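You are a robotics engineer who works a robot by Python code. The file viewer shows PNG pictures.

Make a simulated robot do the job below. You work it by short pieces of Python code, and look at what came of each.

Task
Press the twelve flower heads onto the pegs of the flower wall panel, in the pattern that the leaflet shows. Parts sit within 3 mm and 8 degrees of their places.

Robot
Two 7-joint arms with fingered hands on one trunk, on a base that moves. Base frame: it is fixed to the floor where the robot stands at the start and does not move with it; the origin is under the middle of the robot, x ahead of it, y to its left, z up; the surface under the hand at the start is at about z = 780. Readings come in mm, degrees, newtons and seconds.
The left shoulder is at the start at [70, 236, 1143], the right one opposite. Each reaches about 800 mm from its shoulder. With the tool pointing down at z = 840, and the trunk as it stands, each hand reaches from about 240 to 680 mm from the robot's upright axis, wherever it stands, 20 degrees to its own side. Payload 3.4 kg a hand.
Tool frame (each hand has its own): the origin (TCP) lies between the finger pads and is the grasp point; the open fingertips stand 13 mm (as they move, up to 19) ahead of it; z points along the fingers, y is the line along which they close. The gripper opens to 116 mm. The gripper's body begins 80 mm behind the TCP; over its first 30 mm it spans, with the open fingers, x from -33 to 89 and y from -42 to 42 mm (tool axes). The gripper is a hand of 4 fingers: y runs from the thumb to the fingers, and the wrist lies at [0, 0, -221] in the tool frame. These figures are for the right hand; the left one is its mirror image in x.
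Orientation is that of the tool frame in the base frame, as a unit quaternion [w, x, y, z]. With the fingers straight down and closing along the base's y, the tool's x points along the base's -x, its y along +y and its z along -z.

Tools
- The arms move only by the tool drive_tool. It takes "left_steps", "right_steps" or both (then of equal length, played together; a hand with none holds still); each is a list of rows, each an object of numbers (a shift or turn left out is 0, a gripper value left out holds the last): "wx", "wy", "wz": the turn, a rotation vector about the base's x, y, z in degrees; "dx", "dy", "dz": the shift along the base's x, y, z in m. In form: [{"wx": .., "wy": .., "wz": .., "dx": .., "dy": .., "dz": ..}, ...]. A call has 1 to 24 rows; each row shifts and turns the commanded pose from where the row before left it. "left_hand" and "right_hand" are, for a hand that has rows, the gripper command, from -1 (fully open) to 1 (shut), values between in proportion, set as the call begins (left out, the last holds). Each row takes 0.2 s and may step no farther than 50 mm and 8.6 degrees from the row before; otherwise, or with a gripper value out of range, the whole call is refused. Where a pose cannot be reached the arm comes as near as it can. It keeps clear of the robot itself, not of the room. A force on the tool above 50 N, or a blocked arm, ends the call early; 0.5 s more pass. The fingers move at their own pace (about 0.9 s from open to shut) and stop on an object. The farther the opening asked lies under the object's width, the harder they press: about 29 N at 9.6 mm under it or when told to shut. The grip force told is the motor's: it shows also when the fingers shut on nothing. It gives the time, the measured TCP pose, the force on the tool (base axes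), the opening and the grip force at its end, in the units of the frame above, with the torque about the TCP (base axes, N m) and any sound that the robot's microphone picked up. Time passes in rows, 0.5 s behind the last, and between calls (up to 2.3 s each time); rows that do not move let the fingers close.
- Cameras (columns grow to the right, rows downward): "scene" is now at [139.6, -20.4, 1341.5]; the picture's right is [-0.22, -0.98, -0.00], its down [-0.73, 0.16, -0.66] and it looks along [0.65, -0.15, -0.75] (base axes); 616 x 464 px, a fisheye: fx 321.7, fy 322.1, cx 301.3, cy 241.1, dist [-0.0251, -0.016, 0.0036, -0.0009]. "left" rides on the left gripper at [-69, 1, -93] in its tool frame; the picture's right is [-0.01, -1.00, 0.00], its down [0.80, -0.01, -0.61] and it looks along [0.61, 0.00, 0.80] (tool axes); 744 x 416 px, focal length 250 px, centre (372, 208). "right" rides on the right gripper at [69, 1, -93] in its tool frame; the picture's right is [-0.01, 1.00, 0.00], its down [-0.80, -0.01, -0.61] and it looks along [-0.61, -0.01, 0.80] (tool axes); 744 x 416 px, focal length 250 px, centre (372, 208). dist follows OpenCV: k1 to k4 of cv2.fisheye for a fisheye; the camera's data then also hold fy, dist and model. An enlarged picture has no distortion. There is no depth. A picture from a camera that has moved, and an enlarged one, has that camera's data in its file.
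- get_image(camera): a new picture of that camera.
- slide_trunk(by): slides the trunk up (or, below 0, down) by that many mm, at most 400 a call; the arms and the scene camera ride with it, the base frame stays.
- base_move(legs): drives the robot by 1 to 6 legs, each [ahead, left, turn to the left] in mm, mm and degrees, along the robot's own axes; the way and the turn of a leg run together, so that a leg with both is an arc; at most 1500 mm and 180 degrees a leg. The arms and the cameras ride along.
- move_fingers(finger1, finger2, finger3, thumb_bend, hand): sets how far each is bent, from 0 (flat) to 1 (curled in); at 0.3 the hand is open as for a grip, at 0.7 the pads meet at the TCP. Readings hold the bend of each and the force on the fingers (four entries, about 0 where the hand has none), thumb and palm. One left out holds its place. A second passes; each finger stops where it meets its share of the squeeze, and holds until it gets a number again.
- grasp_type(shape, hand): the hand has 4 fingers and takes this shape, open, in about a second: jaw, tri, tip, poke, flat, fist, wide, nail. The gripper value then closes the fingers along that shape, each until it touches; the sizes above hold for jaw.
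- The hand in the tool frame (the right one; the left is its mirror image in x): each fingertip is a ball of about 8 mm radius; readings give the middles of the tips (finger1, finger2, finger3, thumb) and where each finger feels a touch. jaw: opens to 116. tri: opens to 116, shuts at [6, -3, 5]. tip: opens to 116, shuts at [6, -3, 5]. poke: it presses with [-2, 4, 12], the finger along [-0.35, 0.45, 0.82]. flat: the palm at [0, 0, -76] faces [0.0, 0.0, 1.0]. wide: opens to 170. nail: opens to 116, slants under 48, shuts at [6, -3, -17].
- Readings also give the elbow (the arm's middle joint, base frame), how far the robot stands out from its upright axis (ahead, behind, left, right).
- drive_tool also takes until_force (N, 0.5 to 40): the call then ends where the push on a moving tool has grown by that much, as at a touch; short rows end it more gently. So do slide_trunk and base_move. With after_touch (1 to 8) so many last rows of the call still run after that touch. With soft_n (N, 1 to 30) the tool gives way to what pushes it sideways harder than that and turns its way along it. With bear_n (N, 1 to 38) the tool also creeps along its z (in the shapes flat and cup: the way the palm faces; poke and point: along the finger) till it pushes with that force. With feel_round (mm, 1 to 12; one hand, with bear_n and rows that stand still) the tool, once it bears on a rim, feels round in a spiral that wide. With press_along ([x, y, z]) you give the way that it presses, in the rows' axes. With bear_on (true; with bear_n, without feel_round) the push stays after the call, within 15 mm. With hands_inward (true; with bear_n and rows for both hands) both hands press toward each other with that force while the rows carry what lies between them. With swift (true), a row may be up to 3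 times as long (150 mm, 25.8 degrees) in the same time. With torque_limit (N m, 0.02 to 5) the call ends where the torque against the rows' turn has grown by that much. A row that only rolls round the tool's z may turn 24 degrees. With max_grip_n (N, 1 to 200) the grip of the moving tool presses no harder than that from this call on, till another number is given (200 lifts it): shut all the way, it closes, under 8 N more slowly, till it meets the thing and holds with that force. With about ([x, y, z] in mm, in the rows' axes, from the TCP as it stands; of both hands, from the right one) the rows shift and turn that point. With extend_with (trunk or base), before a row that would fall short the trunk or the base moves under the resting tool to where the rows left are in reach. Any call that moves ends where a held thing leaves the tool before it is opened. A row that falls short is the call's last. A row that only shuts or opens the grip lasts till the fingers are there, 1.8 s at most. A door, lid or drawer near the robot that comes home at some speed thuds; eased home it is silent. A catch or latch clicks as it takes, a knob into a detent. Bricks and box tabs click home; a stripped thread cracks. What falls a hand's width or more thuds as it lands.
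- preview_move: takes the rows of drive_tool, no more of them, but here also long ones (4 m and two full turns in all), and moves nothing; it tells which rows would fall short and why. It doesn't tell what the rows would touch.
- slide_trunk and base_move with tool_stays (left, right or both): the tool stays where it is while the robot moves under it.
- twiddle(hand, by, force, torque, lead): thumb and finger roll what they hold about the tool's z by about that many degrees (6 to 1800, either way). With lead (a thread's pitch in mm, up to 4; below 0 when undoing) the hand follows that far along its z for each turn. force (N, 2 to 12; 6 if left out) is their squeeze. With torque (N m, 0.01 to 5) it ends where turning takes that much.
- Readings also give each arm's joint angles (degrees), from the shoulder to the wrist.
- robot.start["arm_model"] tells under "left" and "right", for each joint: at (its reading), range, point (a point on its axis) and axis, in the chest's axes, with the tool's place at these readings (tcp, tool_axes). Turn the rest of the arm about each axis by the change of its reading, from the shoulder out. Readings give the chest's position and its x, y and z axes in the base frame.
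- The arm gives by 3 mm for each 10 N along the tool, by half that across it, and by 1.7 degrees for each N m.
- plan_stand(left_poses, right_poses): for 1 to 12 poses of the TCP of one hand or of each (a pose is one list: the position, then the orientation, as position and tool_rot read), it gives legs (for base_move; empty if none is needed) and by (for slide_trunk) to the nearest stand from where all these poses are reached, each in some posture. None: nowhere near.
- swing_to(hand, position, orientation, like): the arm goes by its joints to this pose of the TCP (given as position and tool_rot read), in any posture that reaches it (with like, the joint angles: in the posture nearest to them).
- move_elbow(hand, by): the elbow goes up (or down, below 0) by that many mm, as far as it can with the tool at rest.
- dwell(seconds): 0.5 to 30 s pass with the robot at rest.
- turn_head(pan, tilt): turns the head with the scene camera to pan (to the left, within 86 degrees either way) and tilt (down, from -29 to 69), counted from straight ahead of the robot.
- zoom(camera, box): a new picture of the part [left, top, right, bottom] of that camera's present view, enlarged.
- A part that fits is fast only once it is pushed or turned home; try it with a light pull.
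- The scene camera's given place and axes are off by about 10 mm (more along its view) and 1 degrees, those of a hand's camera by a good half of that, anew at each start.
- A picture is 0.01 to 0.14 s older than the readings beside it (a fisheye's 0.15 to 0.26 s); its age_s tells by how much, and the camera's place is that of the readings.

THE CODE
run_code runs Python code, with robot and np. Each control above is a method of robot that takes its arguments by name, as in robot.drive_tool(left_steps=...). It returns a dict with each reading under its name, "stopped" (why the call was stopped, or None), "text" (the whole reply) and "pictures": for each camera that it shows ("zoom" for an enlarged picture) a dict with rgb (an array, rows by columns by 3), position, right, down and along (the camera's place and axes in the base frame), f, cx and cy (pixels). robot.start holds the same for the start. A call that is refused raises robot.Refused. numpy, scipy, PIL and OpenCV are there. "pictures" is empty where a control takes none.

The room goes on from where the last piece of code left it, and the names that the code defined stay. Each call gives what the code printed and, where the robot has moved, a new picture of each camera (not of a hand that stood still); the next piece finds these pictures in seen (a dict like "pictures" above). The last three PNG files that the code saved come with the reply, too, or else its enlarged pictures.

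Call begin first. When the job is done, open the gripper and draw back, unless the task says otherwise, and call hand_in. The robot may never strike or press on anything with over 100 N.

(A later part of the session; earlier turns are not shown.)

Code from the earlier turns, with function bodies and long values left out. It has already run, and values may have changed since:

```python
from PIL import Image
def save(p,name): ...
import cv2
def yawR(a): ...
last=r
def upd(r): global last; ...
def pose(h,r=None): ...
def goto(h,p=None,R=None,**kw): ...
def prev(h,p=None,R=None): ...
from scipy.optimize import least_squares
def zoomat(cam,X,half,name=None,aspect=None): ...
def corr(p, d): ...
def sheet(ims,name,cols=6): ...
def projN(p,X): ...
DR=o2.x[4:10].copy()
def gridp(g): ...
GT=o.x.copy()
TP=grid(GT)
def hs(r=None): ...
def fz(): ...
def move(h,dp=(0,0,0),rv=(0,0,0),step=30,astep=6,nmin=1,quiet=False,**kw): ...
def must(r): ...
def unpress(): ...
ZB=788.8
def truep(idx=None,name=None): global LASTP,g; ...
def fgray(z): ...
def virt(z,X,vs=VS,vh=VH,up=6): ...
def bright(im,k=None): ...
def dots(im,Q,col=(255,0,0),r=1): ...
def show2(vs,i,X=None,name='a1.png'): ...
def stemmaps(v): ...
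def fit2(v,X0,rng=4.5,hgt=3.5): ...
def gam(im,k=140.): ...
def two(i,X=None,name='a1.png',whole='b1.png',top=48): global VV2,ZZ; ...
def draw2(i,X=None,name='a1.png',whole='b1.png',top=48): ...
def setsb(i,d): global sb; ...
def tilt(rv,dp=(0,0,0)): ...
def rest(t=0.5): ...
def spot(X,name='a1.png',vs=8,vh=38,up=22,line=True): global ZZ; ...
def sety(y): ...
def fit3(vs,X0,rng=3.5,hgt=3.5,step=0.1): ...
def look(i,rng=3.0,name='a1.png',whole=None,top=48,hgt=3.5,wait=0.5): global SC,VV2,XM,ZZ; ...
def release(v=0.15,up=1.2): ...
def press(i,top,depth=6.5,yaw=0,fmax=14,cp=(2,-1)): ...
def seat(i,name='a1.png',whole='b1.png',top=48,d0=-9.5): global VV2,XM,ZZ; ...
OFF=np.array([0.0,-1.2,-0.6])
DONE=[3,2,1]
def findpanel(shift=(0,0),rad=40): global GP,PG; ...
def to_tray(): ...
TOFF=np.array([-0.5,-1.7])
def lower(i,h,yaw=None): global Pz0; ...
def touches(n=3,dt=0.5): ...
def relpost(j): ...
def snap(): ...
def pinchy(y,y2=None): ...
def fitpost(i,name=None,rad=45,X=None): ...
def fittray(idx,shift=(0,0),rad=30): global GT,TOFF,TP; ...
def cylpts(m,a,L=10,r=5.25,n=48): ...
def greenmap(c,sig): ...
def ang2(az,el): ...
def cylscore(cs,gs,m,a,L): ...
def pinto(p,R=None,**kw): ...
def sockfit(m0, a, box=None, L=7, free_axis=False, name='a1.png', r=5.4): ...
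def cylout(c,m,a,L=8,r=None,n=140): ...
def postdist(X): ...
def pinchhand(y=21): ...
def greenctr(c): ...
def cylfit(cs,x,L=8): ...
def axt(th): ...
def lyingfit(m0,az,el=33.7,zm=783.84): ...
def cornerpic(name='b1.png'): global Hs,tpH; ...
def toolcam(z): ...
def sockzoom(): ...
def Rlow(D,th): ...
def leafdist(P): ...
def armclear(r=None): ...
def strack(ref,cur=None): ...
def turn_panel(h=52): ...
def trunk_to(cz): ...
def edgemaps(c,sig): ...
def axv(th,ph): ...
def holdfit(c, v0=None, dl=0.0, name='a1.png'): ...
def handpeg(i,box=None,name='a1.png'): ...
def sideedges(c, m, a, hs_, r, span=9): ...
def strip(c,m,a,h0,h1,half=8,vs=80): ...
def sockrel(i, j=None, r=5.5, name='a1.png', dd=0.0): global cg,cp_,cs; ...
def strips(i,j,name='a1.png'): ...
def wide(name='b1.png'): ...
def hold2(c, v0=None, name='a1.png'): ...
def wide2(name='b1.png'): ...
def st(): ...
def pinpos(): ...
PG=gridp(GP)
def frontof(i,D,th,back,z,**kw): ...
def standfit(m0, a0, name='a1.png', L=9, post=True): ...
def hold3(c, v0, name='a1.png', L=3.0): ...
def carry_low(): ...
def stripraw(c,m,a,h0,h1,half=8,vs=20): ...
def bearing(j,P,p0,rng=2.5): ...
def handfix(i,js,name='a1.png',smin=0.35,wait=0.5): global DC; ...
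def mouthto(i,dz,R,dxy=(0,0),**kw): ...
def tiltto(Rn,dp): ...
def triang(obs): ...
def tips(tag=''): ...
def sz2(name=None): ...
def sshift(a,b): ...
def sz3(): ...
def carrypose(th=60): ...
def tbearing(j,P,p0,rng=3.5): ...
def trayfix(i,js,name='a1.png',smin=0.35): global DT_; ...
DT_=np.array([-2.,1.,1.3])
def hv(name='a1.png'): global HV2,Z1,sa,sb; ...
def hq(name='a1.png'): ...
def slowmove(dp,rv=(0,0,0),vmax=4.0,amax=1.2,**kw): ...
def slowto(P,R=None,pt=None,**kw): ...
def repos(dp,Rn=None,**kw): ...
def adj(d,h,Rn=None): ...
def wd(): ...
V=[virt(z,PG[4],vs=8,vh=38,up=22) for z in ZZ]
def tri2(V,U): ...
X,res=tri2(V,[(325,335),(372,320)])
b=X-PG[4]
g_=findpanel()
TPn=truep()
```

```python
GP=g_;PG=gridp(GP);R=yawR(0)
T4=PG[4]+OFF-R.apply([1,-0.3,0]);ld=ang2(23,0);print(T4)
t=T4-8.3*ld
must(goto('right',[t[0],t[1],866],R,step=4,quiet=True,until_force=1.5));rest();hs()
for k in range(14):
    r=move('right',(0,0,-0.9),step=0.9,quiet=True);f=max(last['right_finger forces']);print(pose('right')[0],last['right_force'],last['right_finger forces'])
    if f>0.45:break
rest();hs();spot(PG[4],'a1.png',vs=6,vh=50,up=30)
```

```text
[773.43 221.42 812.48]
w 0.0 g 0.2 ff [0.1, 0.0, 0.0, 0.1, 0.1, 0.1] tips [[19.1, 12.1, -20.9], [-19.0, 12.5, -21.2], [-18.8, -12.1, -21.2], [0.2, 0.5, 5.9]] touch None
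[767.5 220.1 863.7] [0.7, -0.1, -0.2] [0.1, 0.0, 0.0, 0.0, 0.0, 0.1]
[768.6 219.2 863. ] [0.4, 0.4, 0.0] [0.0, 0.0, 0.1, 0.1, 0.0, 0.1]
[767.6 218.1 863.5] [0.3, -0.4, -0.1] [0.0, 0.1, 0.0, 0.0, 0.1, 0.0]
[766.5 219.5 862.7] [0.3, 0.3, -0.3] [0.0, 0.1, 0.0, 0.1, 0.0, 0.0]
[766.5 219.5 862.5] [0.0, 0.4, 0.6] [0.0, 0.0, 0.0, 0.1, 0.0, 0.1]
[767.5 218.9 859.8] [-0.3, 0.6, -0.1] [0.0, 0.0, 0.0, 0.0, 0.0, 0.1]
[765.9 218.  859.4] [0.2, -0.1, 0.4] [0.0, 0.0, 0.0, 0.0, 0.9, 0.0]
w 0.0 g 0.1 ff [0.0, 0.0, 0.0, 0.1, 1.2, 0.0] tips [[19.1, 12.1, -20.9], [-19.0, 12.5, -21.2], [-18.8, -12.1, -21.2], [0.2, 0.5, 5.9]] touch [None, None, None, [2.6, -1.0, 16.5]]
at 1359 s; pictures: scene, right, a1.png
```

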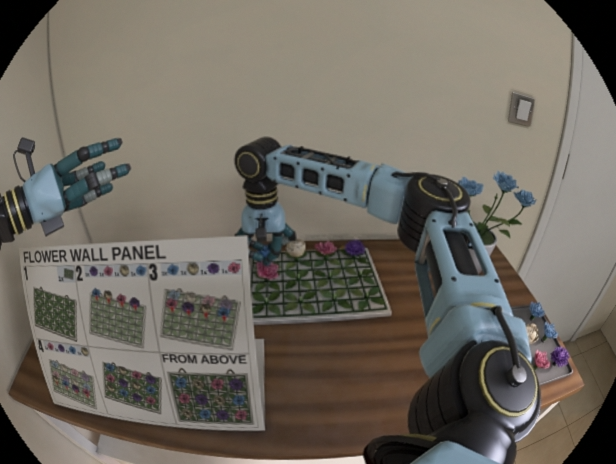

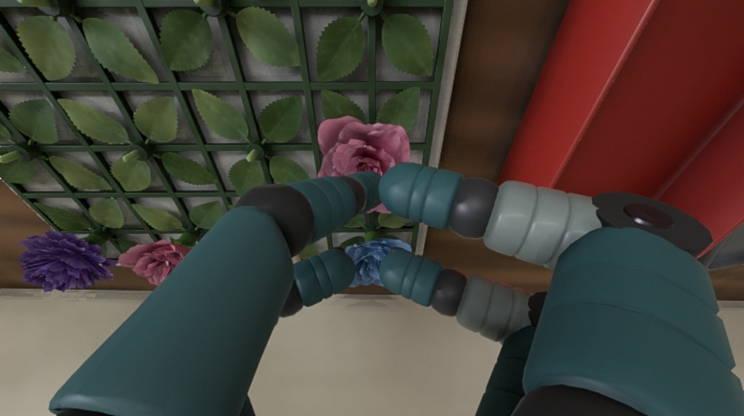

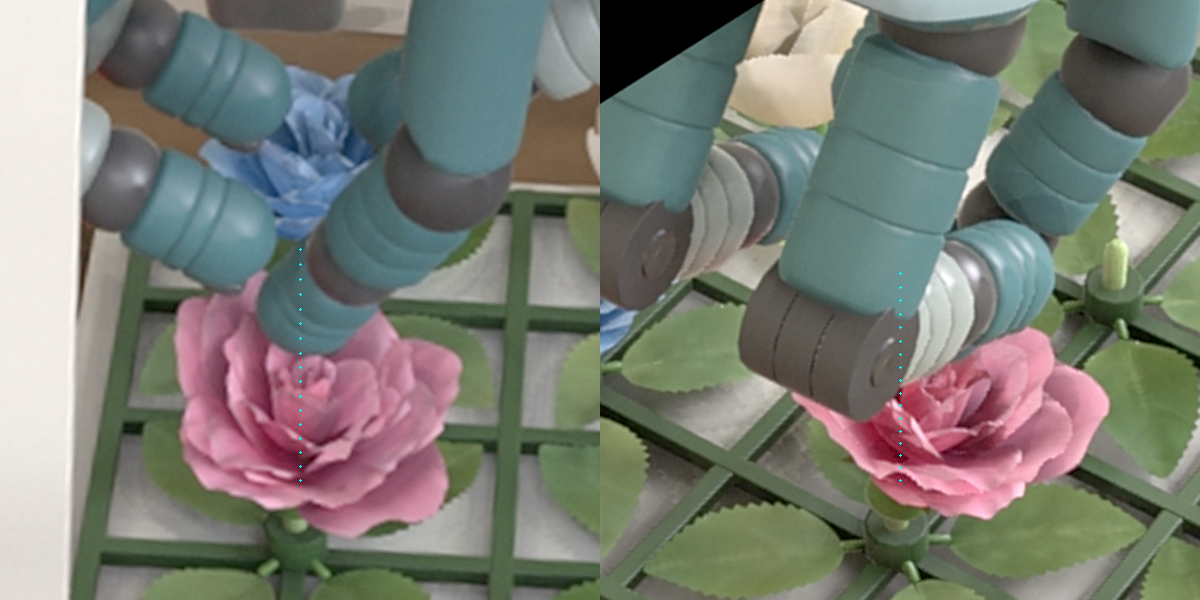

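```python
for k in range(3):
    r=slowmove(2.0*ld+[0,0,0.1],vmax=1.0);print(pose('right')[0],last['right_force'],last['right_finger forces'],last['right_touch'],r['stopped'])
    f=max(last['right_finger forces'])
    if f>5:break
    if f<0.5: move('right',(0,0,-0.6),quiet=True);print('  down',last['right_finger forces'])
rest();hs();spot(PG[4],'a1.png',vs=6,vh=50,up=30)
```

```text
[770.2 218.5 859.8] [-0.2, 0.3, 1.3] [0.0, 0.0, 0.2, 0.0, 1.1, 0.0] [None, None, None, [2.2, -1.2, 16.2]] None
[770.7 220.3 861.4] [-1.4, -0.7, 2.2] [0.1, 0.1, 0.0, 0.1, 2.3, 0.0] [None, None, None, [2.3, -1.7, 15.8]] None
[773.5 219.6 860.4] [-0.2, -0.1, 2.7] [0.1, 0.0, 0.0, 0.1, 2.8, 0.0] [None, None, None, [2.2, -0.8, 16.4]] None
w 0.0 g 0.0 ff [0.0, 0.0, 0.0, 0.1, 3.2, 0.0] tips [[19.1, 12.1, -20.9], [-19.0, 12.5, -21.2], [-18.8, -12.1, -21.2], [1.2, -0.7, 7.2]] touch [None, None, None, [1.7, -4.1, 17.4]]
at 1363 s; pictures: scene, right, a1.png
```

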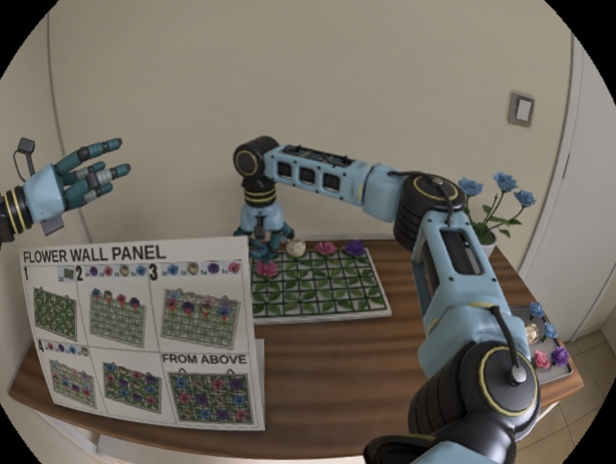

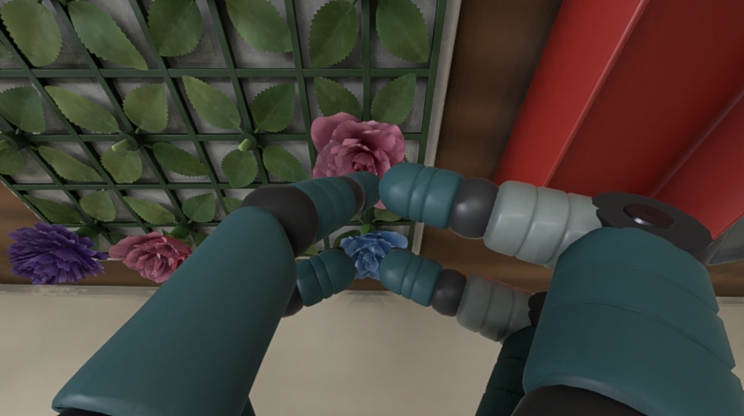

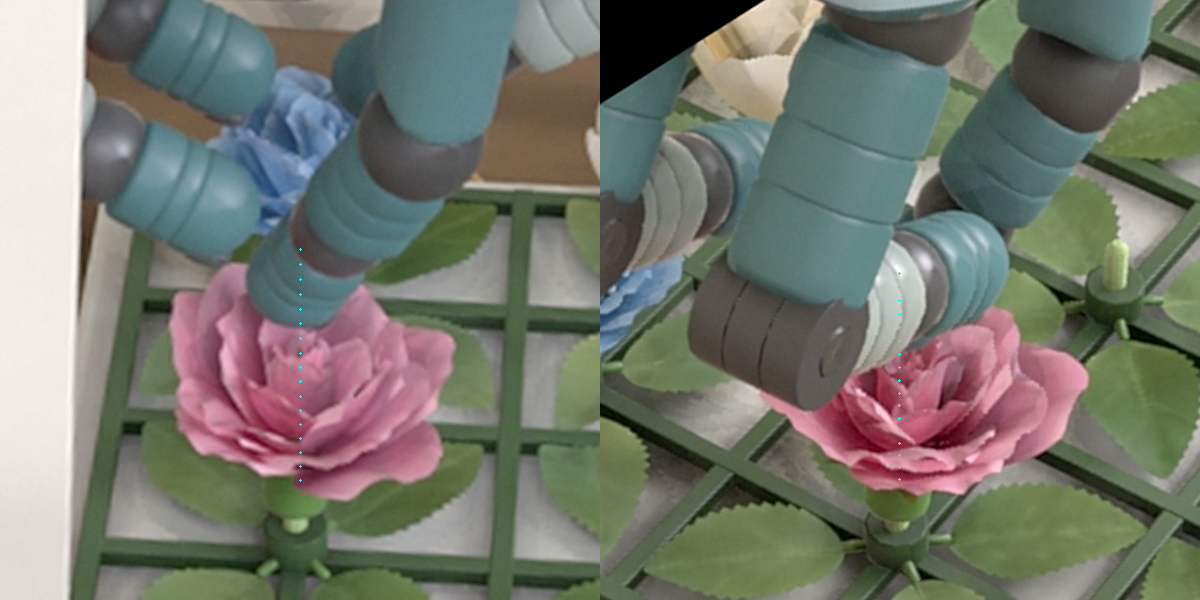

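```python
for k in range(2):
    r=slowmove([1.8,0.1,-0.1],vmax=1.0);print(pose('right')[0],last['right_force'],last['right_finger forces'],last['right_touch'],r['stopped'])
rest();hs();spot(PG[4],'a1.png',vs=6,vh=50,up=30)
```

```text
[774.  220.6 860.2] [-0.1, 0.7, 0.0] [0.0, 0.0, 0.0, 0.0, 0.6, 0.1] [None, None, None, [2.8, -1.1, 15.2]] None
Traceback (most recent call last):
  File "code291", line 2, in <module>
    r=slowmove([1.8,0.1,-0.1],vmax=1.0);print(pose('right')[0],last['right_force'],last['right_finger forces'],last['right_touch'],r['stopped'])
                                                                                                               ~~~~^^^^^^^^^^^^^^^
KeyError: 'right_touch'
at 1365 s; pictures: scene, right
```

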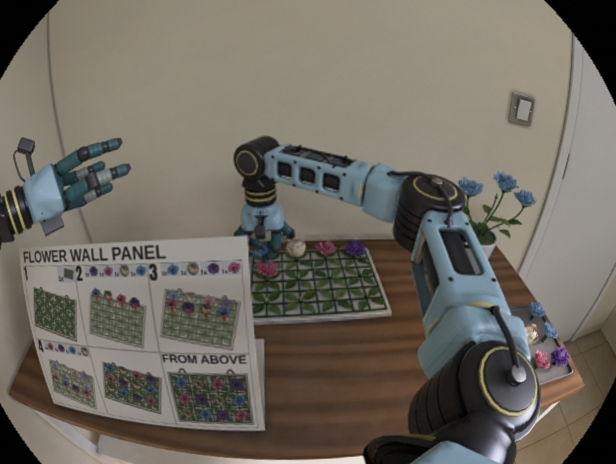

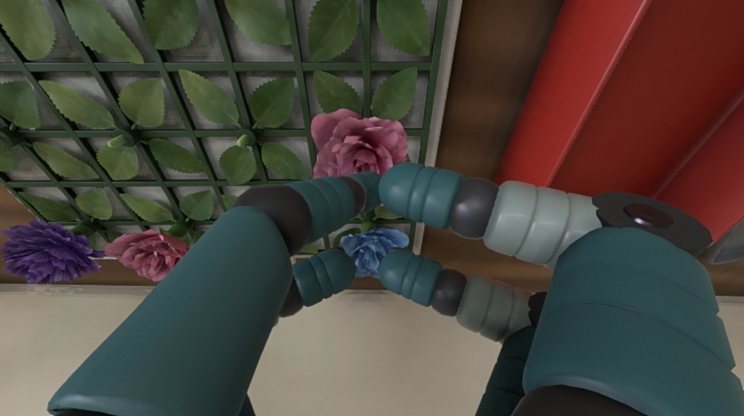

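```python
rest();hs();print(pose('right')[0]-T4);spot(PG[4],'a1.png',vs=6,vh=50,up=30)
```

```text
w 0.0 g 0.0 ff [0.0, 0.1, 0.0, 0.1, 0.3, 0.1] tips [[19.1, 12.1, -20.9], [-19.0, 12.5, -21.2], [-18.8, -12.1, -21.2], [1.1, 0.9, 4.3]] touch None
[ 1.77  0.38 47.42]
at 1365 s; pictures: scene, a1.png
```

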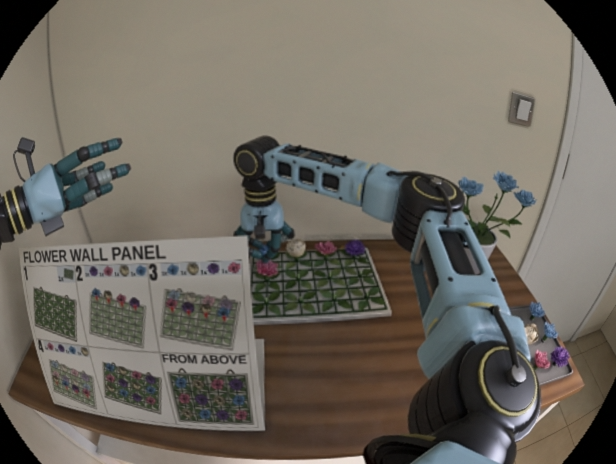

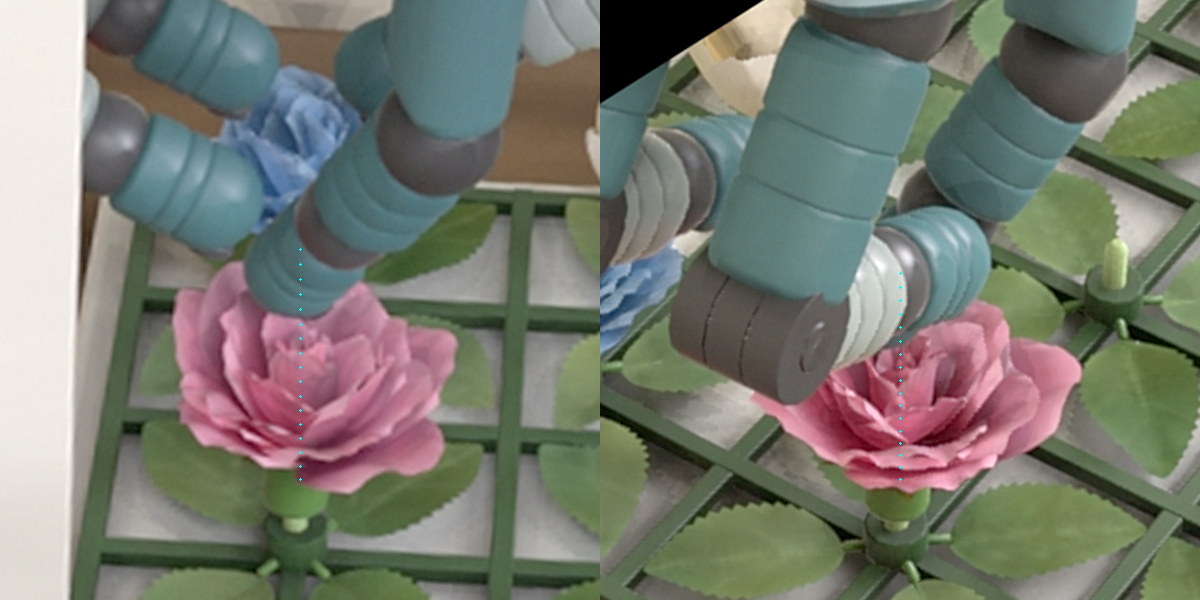

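```python
z0=pose('right')[0][2]
r=move('right',(0,0,-3),step=0.75,until_force=5);hs()
r=move('right',(0,0,-11),step=0.9,until_force=12);hs();print('sank',z0-pose('right')[0][2])
rest();spot(PG[4],'a1.png',vs=6,vh=50,up=30)
```

```text
["stopped in row 4 (right hand): the force on the tool changed by as much as was asked; the commanded pose now lies on the row's line, as far along as the tool got"]
right pos [778.5 222.7 858.9] rot [0.23 0.11 0.23] F [1.2, -0.1, 0.5] w 0.0 g 0.0 stop stopped in row 4 (right hand): the force on the tool changed by as much as was asked; the commanded pose now lies on the row's line, as far along as the tool got
w 0.0 g 0.0 ff [0.0, 0.0, 0.1, 0.1, 1.3, 0.0] tips [[19.1, 12.1, -20.9], [-19.0, 12.5, -21.2], [-18.8, -12.1, -21.2], [0.6, -0.2, 6.0]] touch [None, None, None, [2.0, -1.3, 16.3]]
['heard: snap']
right pos [775.7 223.2 852.4] rot [0.34 0.   0.34] F [0.9, 1.0, 9.4] w 0.0 g 0.1 stop None
w 0.0 g 0.1 ff [0.0, 0.1, 0.0, 0.0, 10.2, 0.0] tips [[19.1, 12.1, -20.9], [-19.0, 12.5, -21.2], [-18.8, -12.1, -21.2], [0.7, 1.7, 5.0]] touch [None, None, None, [2.2, 0.9, 14.8]]
sank 7.5
at 1370 s; pictures: scene, right, a1.png
```

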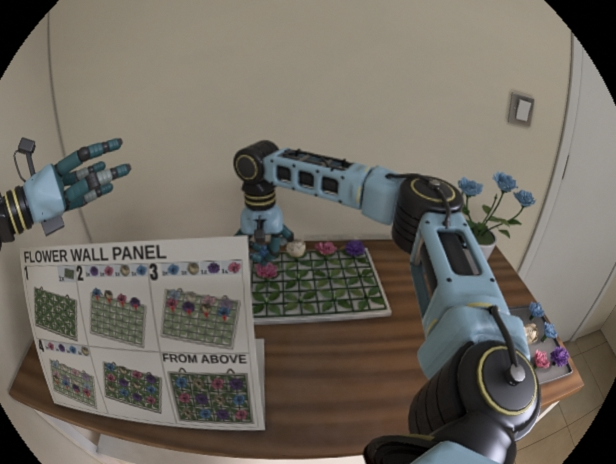

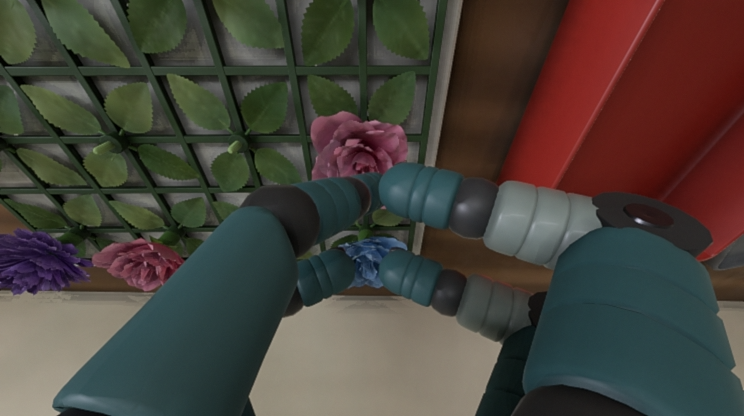

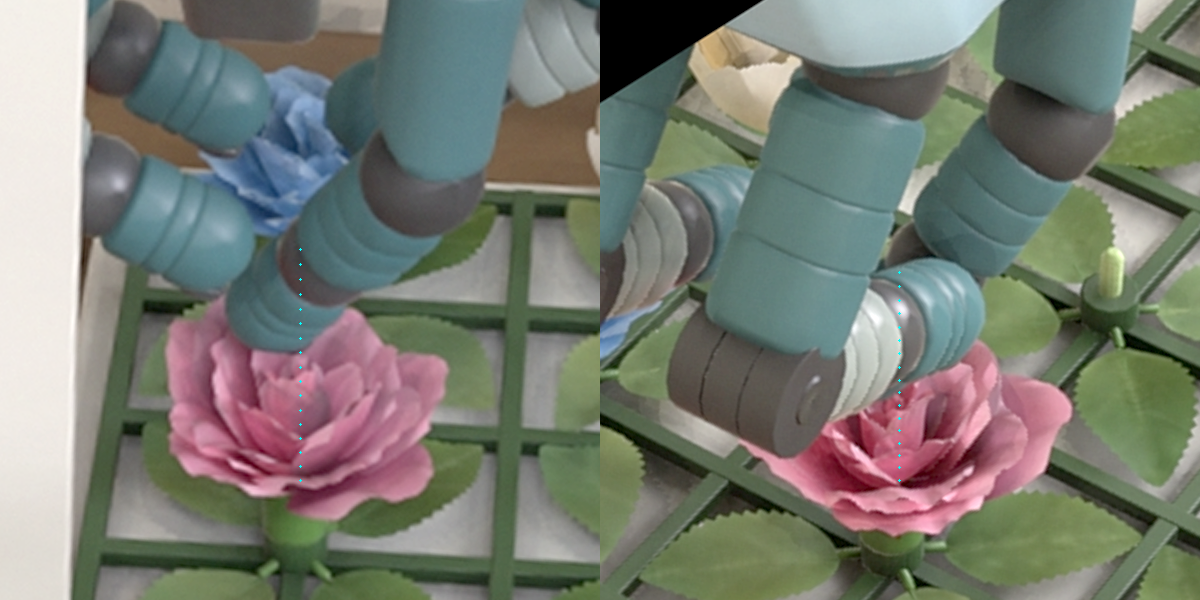

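```python
unpress();DONE.append(4)
must(goto('right',[730,90,915],yawR(0),step=20,quiet=True));armclear()
seat(4);g_=findpanel()
print(TP,GT,TOFF,DT_)
```

```text
elbow [ 535.5 -130.9 1051.4] wrist [ 731.   92. 1136.] forearm-leaflet 215 joints [106.6, 87.3, -89.6, 96.4, 92.3, -106.5, -35.3]
   scene shift [ 5.9 -0.6] n 3 of 3 sd [0.37 0.09]
   left shift [-7.2 -1.7] n 4 of 4 sd [0.19 0.17]
   fit scores [0.69 0.56] best alone [0.69, 0.57]
MOUTH [  0.5   -0.35 -10.9 ]
panel [772.55 117.62 813.08  -0.66] moved [1.46 0.3  0.   0.07] inliers 9 of 13 res 2.28
[[ 591.47 -174.45  785.04]
 [ 584.54 -243.5   785.04]
 [ 577.6  -312.55  785.04]
 [ 570.67 -381.6   785.04]
 [ 522.76 -167.55  785.04]
 [ 515.83 -236.6   785.04]
 [ 508.89 -305.65  785.04]
 [ 501.96 -374.7   785.04]
 [ 454.05 -160.65  785.04]
 [ 447.12 -229.7   785.04]
 [ 440.18 -298.75  785.04]
 [ 433.25 -367.8   785.04]] [ 515.34 -275.81  781.24   -5.74   69.06   69.4 ] [0. 0.] [-1.14 -0.85  1.3 ]
at 1375 s; pictures: scene, right, a1.png, b1.png
```

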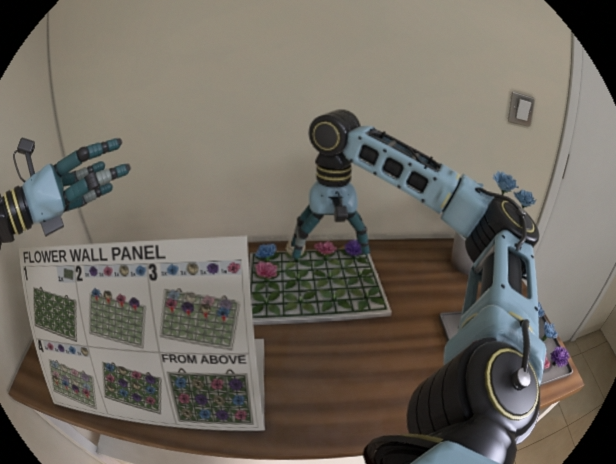

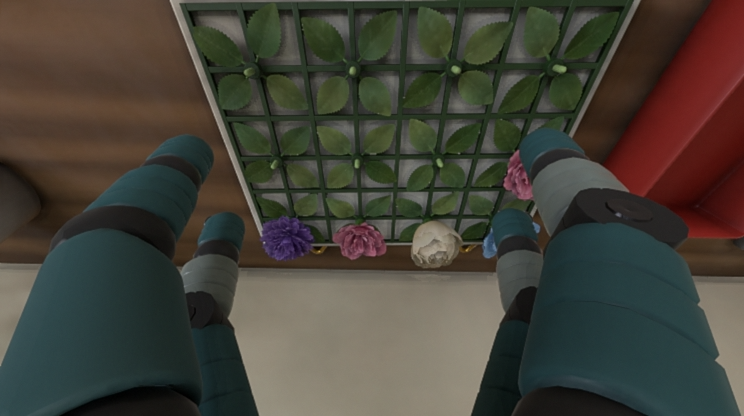

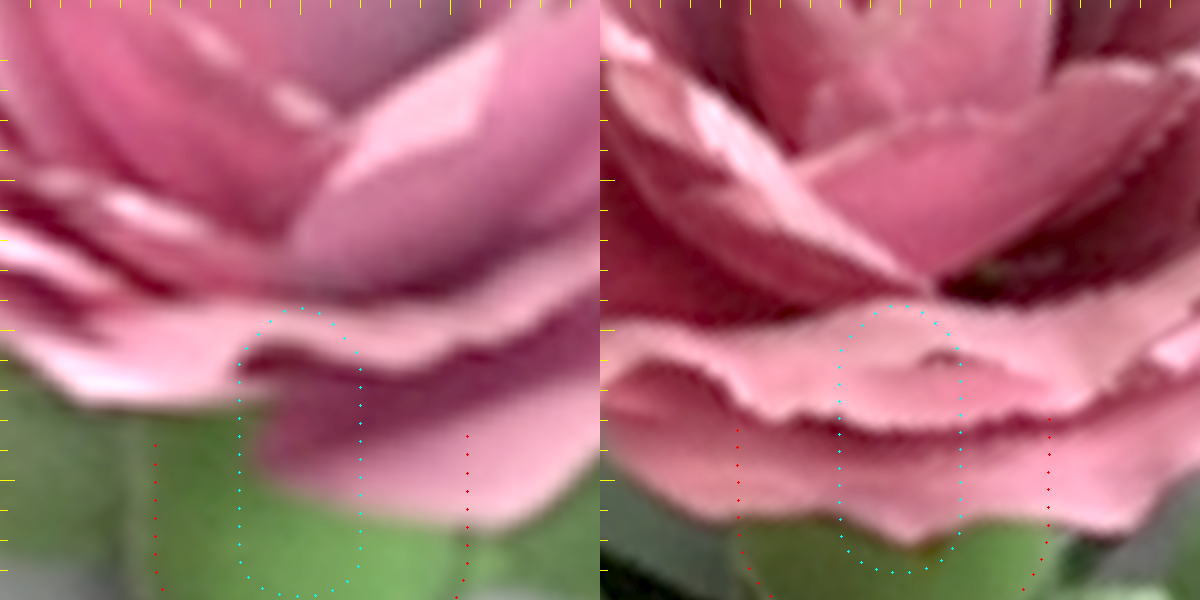

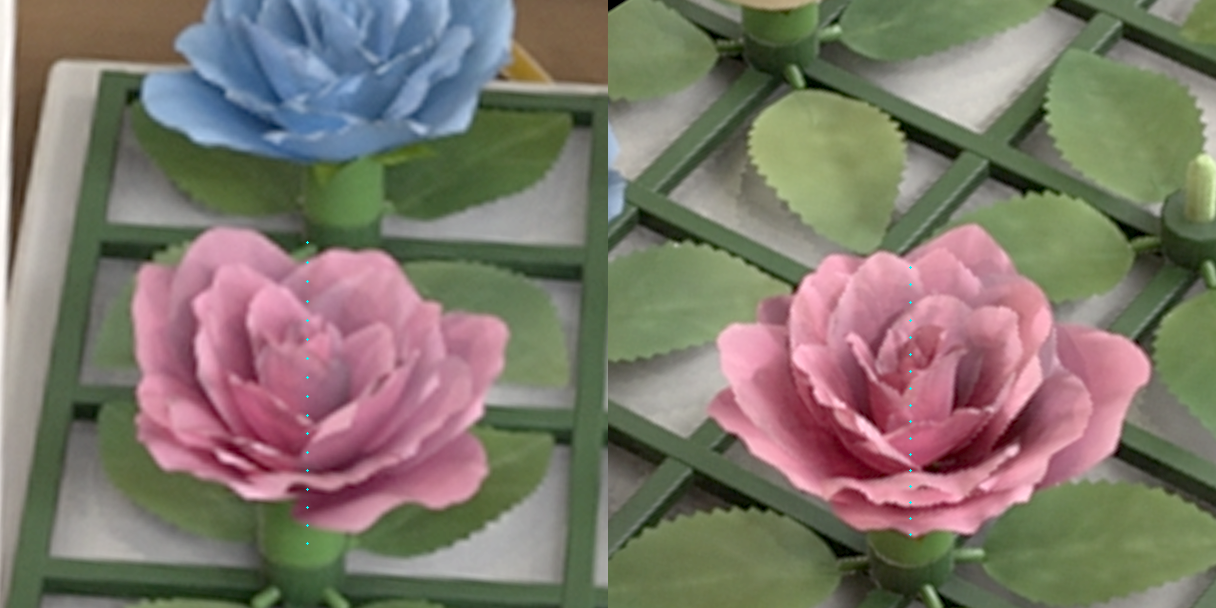

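```python
import linecache
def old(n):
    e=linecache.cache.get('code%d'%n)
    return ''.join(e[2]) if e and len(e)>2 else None
ks=sorted(int(k[4:]) for k in linecache.cache if k.startswith('code') and k[4:].isdigit());print(ks[0],ks[-1],len(ks))
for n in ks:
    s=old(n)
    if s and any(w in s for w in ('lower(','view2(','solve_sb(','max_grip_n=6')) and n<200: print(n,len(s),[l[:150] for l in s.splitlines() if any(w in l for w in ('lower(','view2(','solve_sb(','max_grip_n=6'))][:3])
```

```text
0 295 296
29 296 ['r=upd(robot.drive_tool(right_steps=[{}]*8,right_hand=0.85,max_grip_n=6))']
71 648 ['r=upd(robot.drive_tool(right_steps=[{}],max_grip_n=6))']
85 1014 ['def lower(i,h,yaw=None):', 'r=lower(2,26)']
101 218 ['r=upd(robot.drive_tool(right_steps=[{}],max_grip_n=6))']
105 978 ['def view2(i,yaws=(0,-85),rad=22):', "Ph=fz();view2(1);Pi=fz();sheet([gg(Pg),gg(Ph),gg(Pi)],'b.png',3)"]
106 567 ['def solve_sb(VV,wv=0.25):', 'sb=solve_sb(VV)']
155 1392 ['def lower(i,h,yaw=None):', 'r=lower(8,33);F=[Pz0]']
at 1375 s; pictures: none, as the robot has not moved
```

```python
GP=np.array([771.7,117.5,813.08,-0.70]);PG=gridp(GP)
to_tray()
upd(robot.drive_tool(right_steps=[{}],right_hand=-0.6,max_grip_n=10));hs()
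print(prev('right',[470,-290,905],yawR(-5.7)))
must(goto('right',[470,-290,905],yawR(-5.7),step=20,quiet=True));rest();armclear()
```

```text
base [97.2, 149.4, 3.3] None []
[97.5, 131.9, -84.7, 133.8, 94.1, -101.2, -47.9] [33.5, -311.1, 1132.0] left [ 674.4    4.6 1243.7]
w 94.4 g 0.1 ff [0.0, 0.1, 0.0, 0.1, 0.0, 0.1] tips [[18.3, 54.2, 5.5], [-18.7, 54.5, 5.6], [-19.0, -54.1, 5.4], [19.3, -55.4, 5.0]] touch None
every row is in reach
right fingertips at the last pose, as now bent (base frame): [[456.0, -236.0, 898.0], [494.0, -240.0, 898.0], [484.0, -347.0, 898.0], [446.0, -345.0, 898.0]]
   elbow [ 171.1 -355.4 1140.2] wrist [ 470. -292. 1126.] forearm-leaflet 533 joints [91.1, 101.4, -94.3, 115.9, 88.1, -87.1, -66.4]
at 1388 s; pictures: scene, right, left
```

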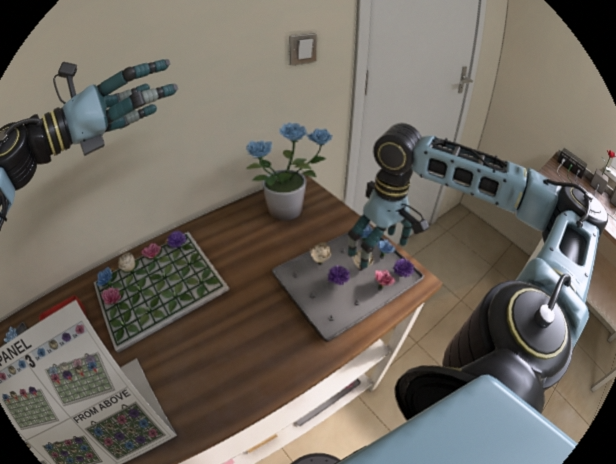

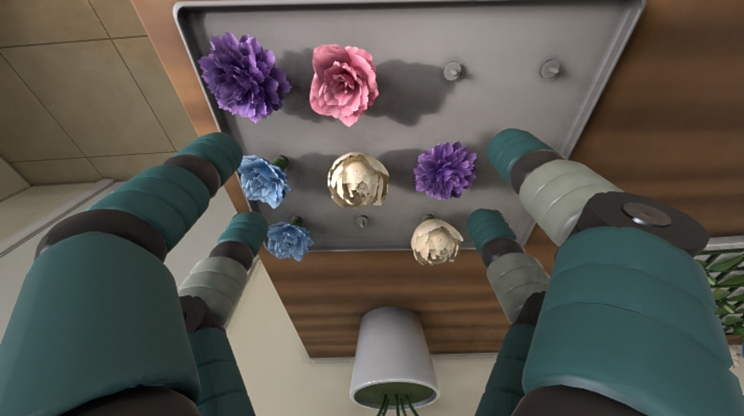

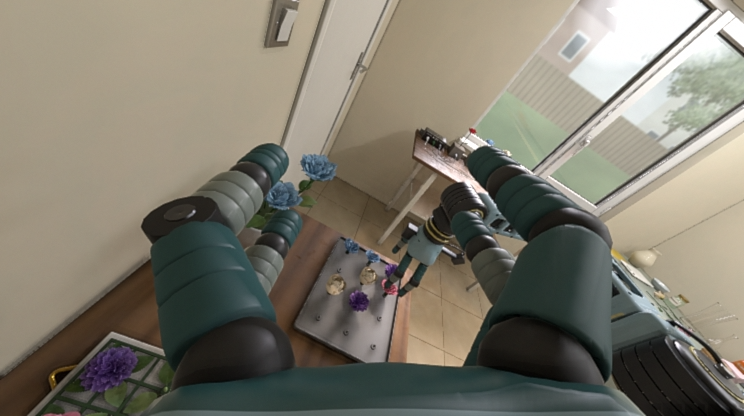

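```python
TP_old=TP.copy();GT_old=GT.copy()
fittray([8,9,2],rad=40)
must(goto('right',[480,-350,895],yawR(-5.7),step=20,quiet=True));rest()
for j in (9,2): print(j,fitpost(j,rad=30))
CIRC=np.c_[np.cos(np.linspace(0,2*np.pi,72)),np.sin(np.linspace(0,2*np.pi,72)),np.zeros(72)]
def trayview(js,name='a1.png',half=125,hs_=((20,27),(34,4))):
    X=np.mean([np.r_[TP[j][:2],ZB+20] for j in js],0);z=corr(zoomat('right',X,half),DR);im=gam(z['rgb'],200.).copy()
    for j in js:
        for h,r in hs_: dots(im,projN(z,np.r_[TP[j][:2],ZB+h]+r*CIRC),(0,255,255),1)
    Image.fromarray(cv2.resize(im,None,fx=1.5,fy=1.5)).save(name);return z
Zt=trayview([10,11])
```

```text
post 8 [ 1.84 -0.46] 0.82
post 9 [ 1.88 -0.21] 0.99
post 2 [ 1.84 -0.08] 0.73
tray turned 0.0535494411583567 shift [ 1.85 -0.25]
9 (array([-0.  , -1.53,  0.  ]), 0.93)
2 (array([-0.78, -1.13,  0.  ]), 0.82)
at 1390 s; pictures: scene, right, a1.png
```

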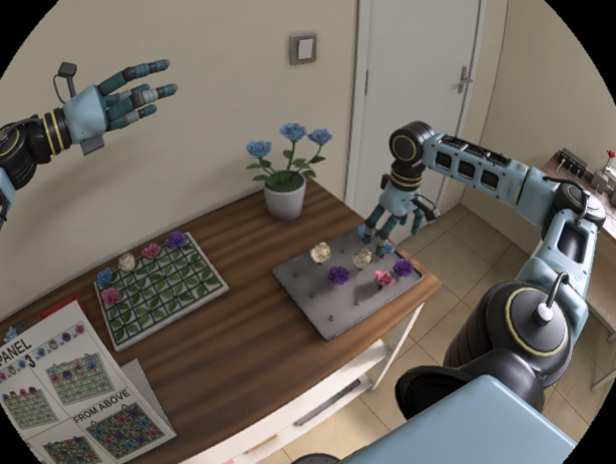

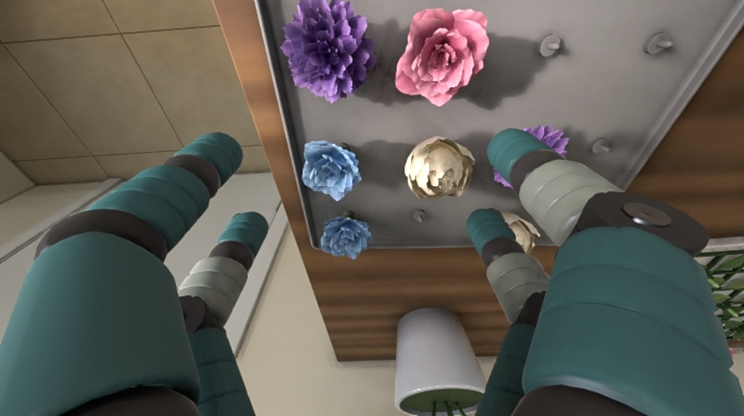

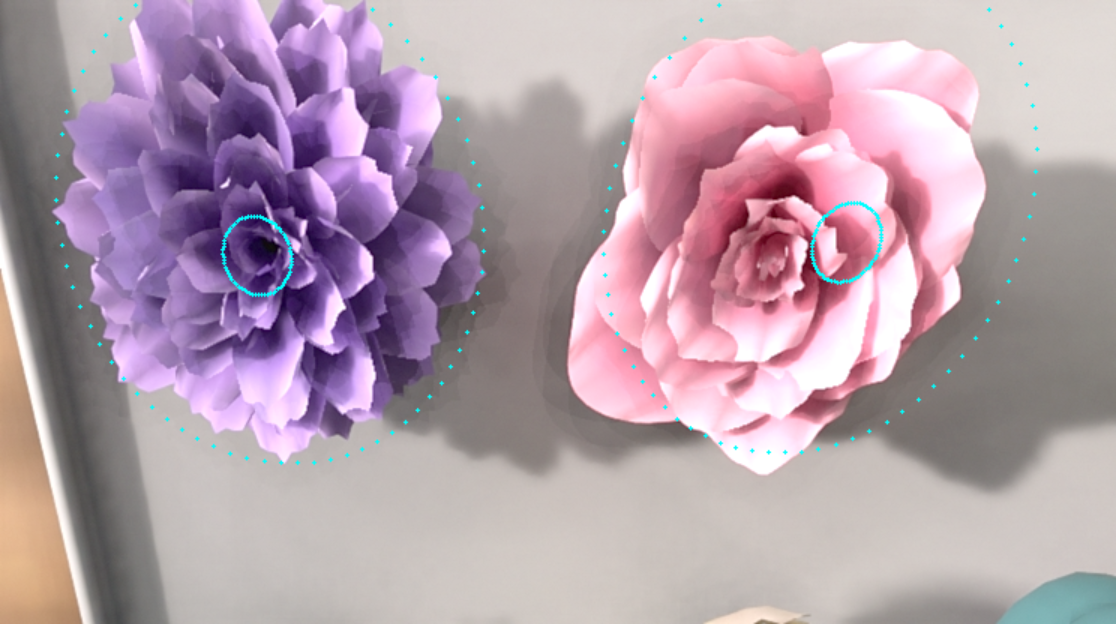

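```python
TOFF=np.array([-0.2,-1.2])
R=yawR(-95.7);t=TP[11][:2]+TOFF
print(prev('right',[t[0],t[1],880],R))
must(goto('right',[t[0],t[1],885],R,step=15,astep=7,quiet=True));armclear()
r=upd(robot.drive_tool(right_steps=[{}],right_hand=0.12,max_grip_n=6));hs();rest()
for j in (9,8,4): print(j,fitpost(j,rad=30))
Zt=trayview([11],half=100)
```

```text
every row is in reach
right fingertips at the last pose, as now bent (base frame): [[489.0, -356.0, 876.0], [486.0, -394.0, 876.0], [377.0, -383.0, 876.0], [381.0, -345.0, 876.0]]
   elbow [ 128.8 -350.5 1144.1] wrist [ 435. -371. 1107.] forearm-leaflet 615 joints [84.9, 109.9, -91.8, 108.7, 89.7, -83.0, 7.7]
w 51.1 g 0.0 ff [0.1, 0.0, 0.0, 0.0, 0.0, 0.0] tips [[18.9, 32.2, 3.3], [-19.3, 33.9, 4.7], [-18.2, -33.7, 3.7], [18.6, -34.0, 5.0]] touch None
9 (array([-1.75,  1.21,  0.  ]), 0.0)
8 (array([-1.  ,  0.43,  0.  ]), 0.0)
4 (array([-1.24,  0.45,  0.  ]), 0.0)
at 1395 s; pictures: scene, right, a1.png
```

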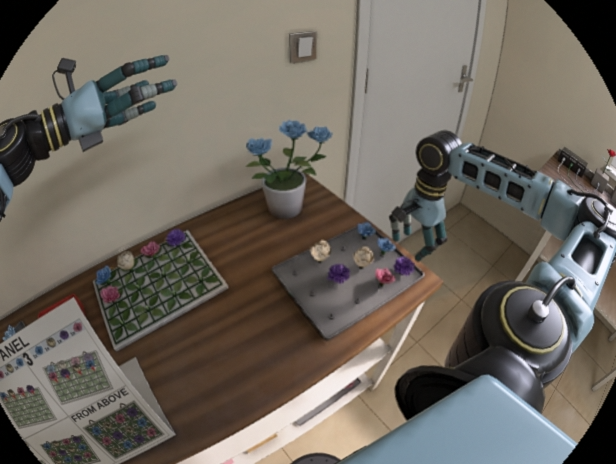

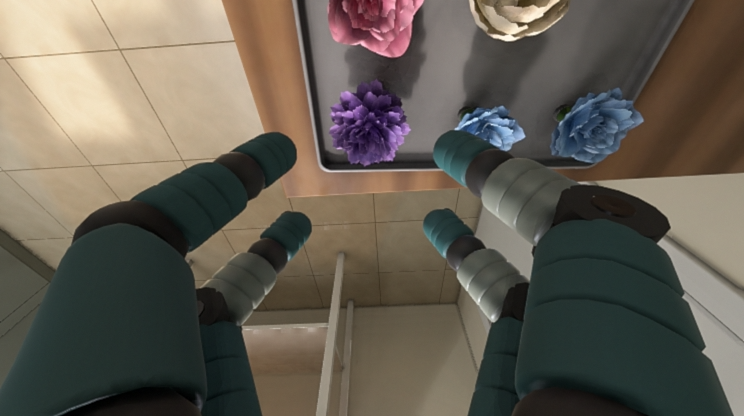

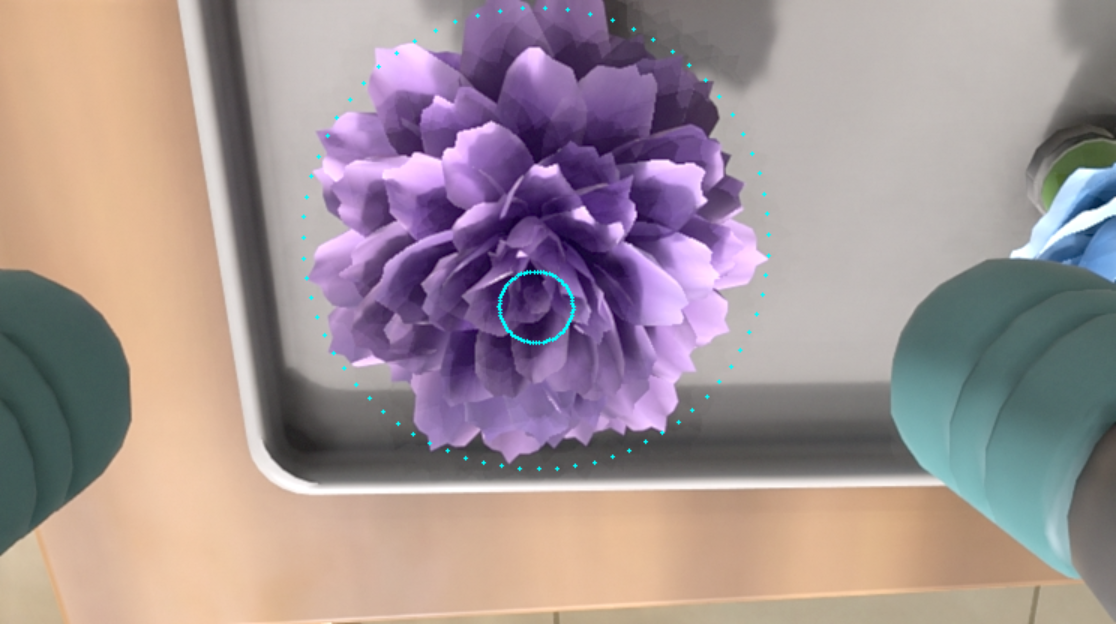

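```python
TOFF=np.array([-1.0,-0.3]);t=TP[11][:2]+TOFF
must(goto('right',[t[0],t[1],ZB+44+4.8],R,step=8,quiet=True,until_force=3));rest();hs()
A1=robot.zoom(camera='right',box=[212,60,582,267])['pictures']['zoom']
must(goto('right',[t[0],t[1],ZB+31+4.8],R,step=3,quiet=True,until_force=2.5));rest();hs()
A2=robot.zoom(camera='right',box=[212,60,582,267])['pictures']['zoom']
sheet([gam(A1['rgb'],200.),gam(A2['rgb'],200.)],'a1.png',1)
z=zoomat('scene',np.r_[TP[11][:2],ZB+25]+[25,0,0],40,'b1.png');print(pose('right')[0]-np.r_[t,ZB+4.8])
```

```text
w 51.3 g 0.0 ff [0.1, 0.1, 0.1, 0.0, 0.0, 0.1] tips [[18.9, 32.2, 3.3], [-19.3, 33.9, 4.7], [-18.2, -33.7, 3.7], [18.6, -34.0, 5.0]] touch None
w 51.3 g 0.1 ff [0.0, 0.1, 0.1, 0.0, 0.1, 0.1] tips [[18.9, 32.2, 3.3], [-19.3, 33.9, 4.7], [-18.2, -33.7, 3.7], [18.6, -34.0, 5.0]] touch None
[ 1.48  1.01 30.8 ]
at 1400 s; pictures: scene, right, a1.png, b1.png
```

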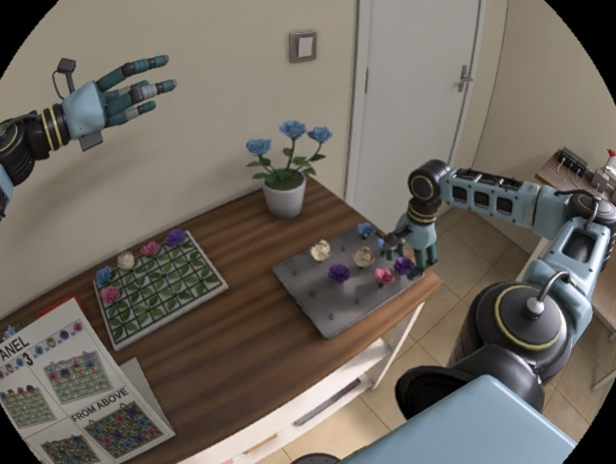

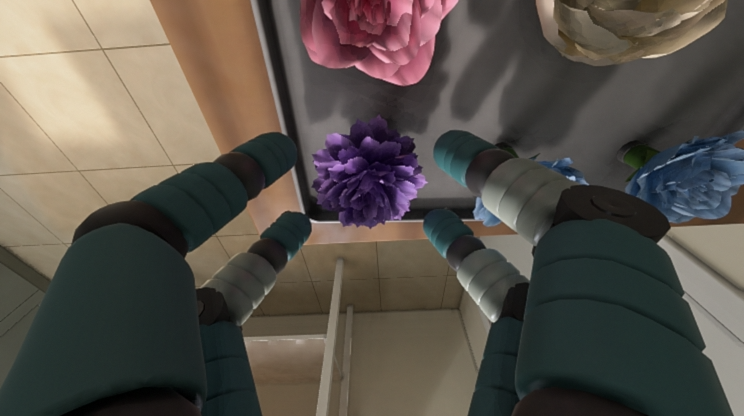

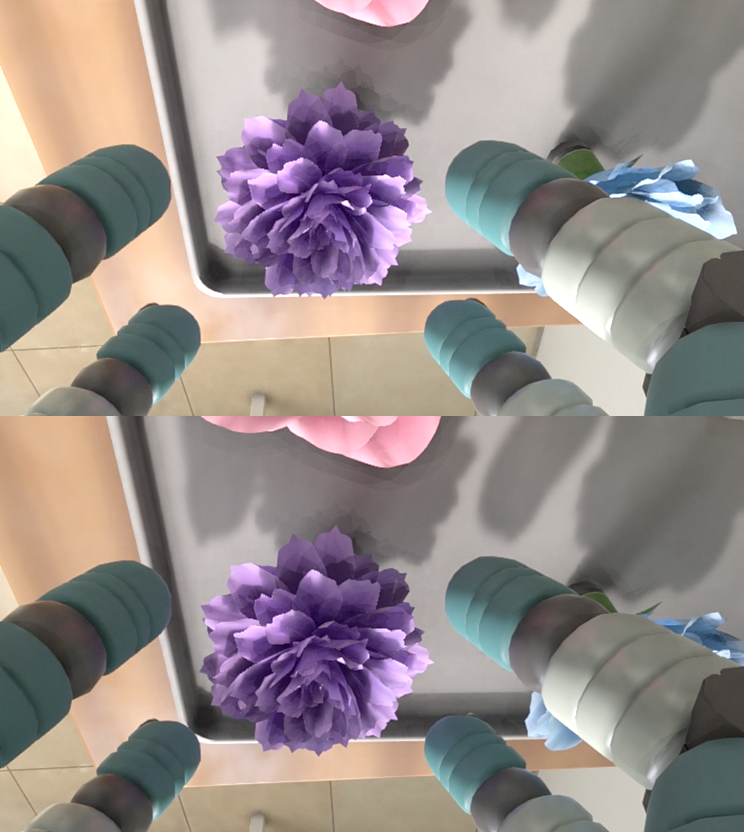

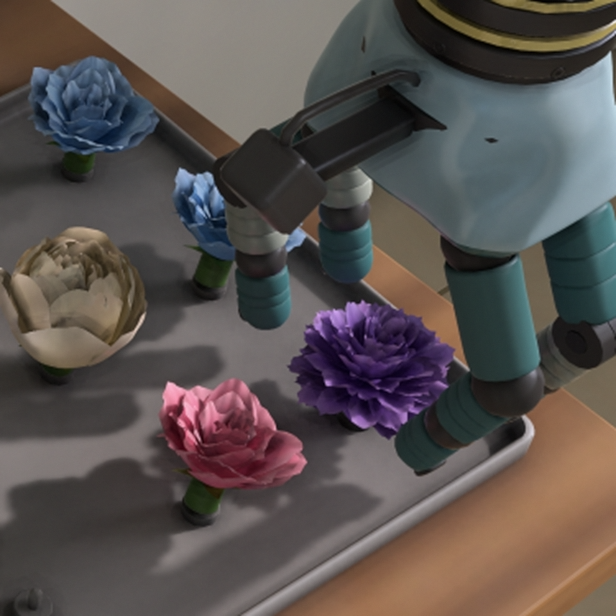

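```python
r=upd(robot.drive_tool(right_steps=[{}],right_hand=0.22,max_grip_n=6));hs()
ims=[]
for h in (25,20.5):
    must(goto('right',[t[0],t[1],ZB+h+4.8],R,step=2,quiet=True,until_force=2.5));rest();hs();print(pose('right')[0]-np.r_[t,ZB+4.8])
    z=zoomat('scene',np.r_[TP[11][:2],ZB+25]+[25,0,0],40);ims.append(gam(z['rgb'],170.))
    if max(last['right_finger forces'])>0.5:break
sheet(ims,'b1.png',2)
A2=fz();save(A2,'a1.png')
```

```text
w 45.3 g 0.0 ff [0.0, 0.0, 0.0, 0.1, 0.1, 0.1] tips [[19.0, 29.6, 3.5], [-19.2, 30.4, 4.6], [-19.0, -30.3, 4.9], [18.8, -29.6, 3.7]] touch None
w 45.2 g 0.0 ff [0.1, 0.0, 0.1, 0.0, 0.1, 0.1] tips [[19.1, 30.1, 5.3], [-19.1, 30.9, 4.0], [-18.9, -30.9, 5.5], [18.8, -29.6, 3.7]] touch None
[-0.72 -0.69 24.1 ]
w 45.2 g 0.1 ff [0.1, 0.0, 0.1, 0.0, 0.1, 0.1] tips [[19.1, 30.1, 5.3], [-19.1, 30.9, 4.0], [-18.9, -30.9, 5.5], [18.8, -29.6, 3.7]] touch None
[-0.02  0.61 22.3 ]
at 1403 s; pictures: scene, right, b1.png, a1.png
```

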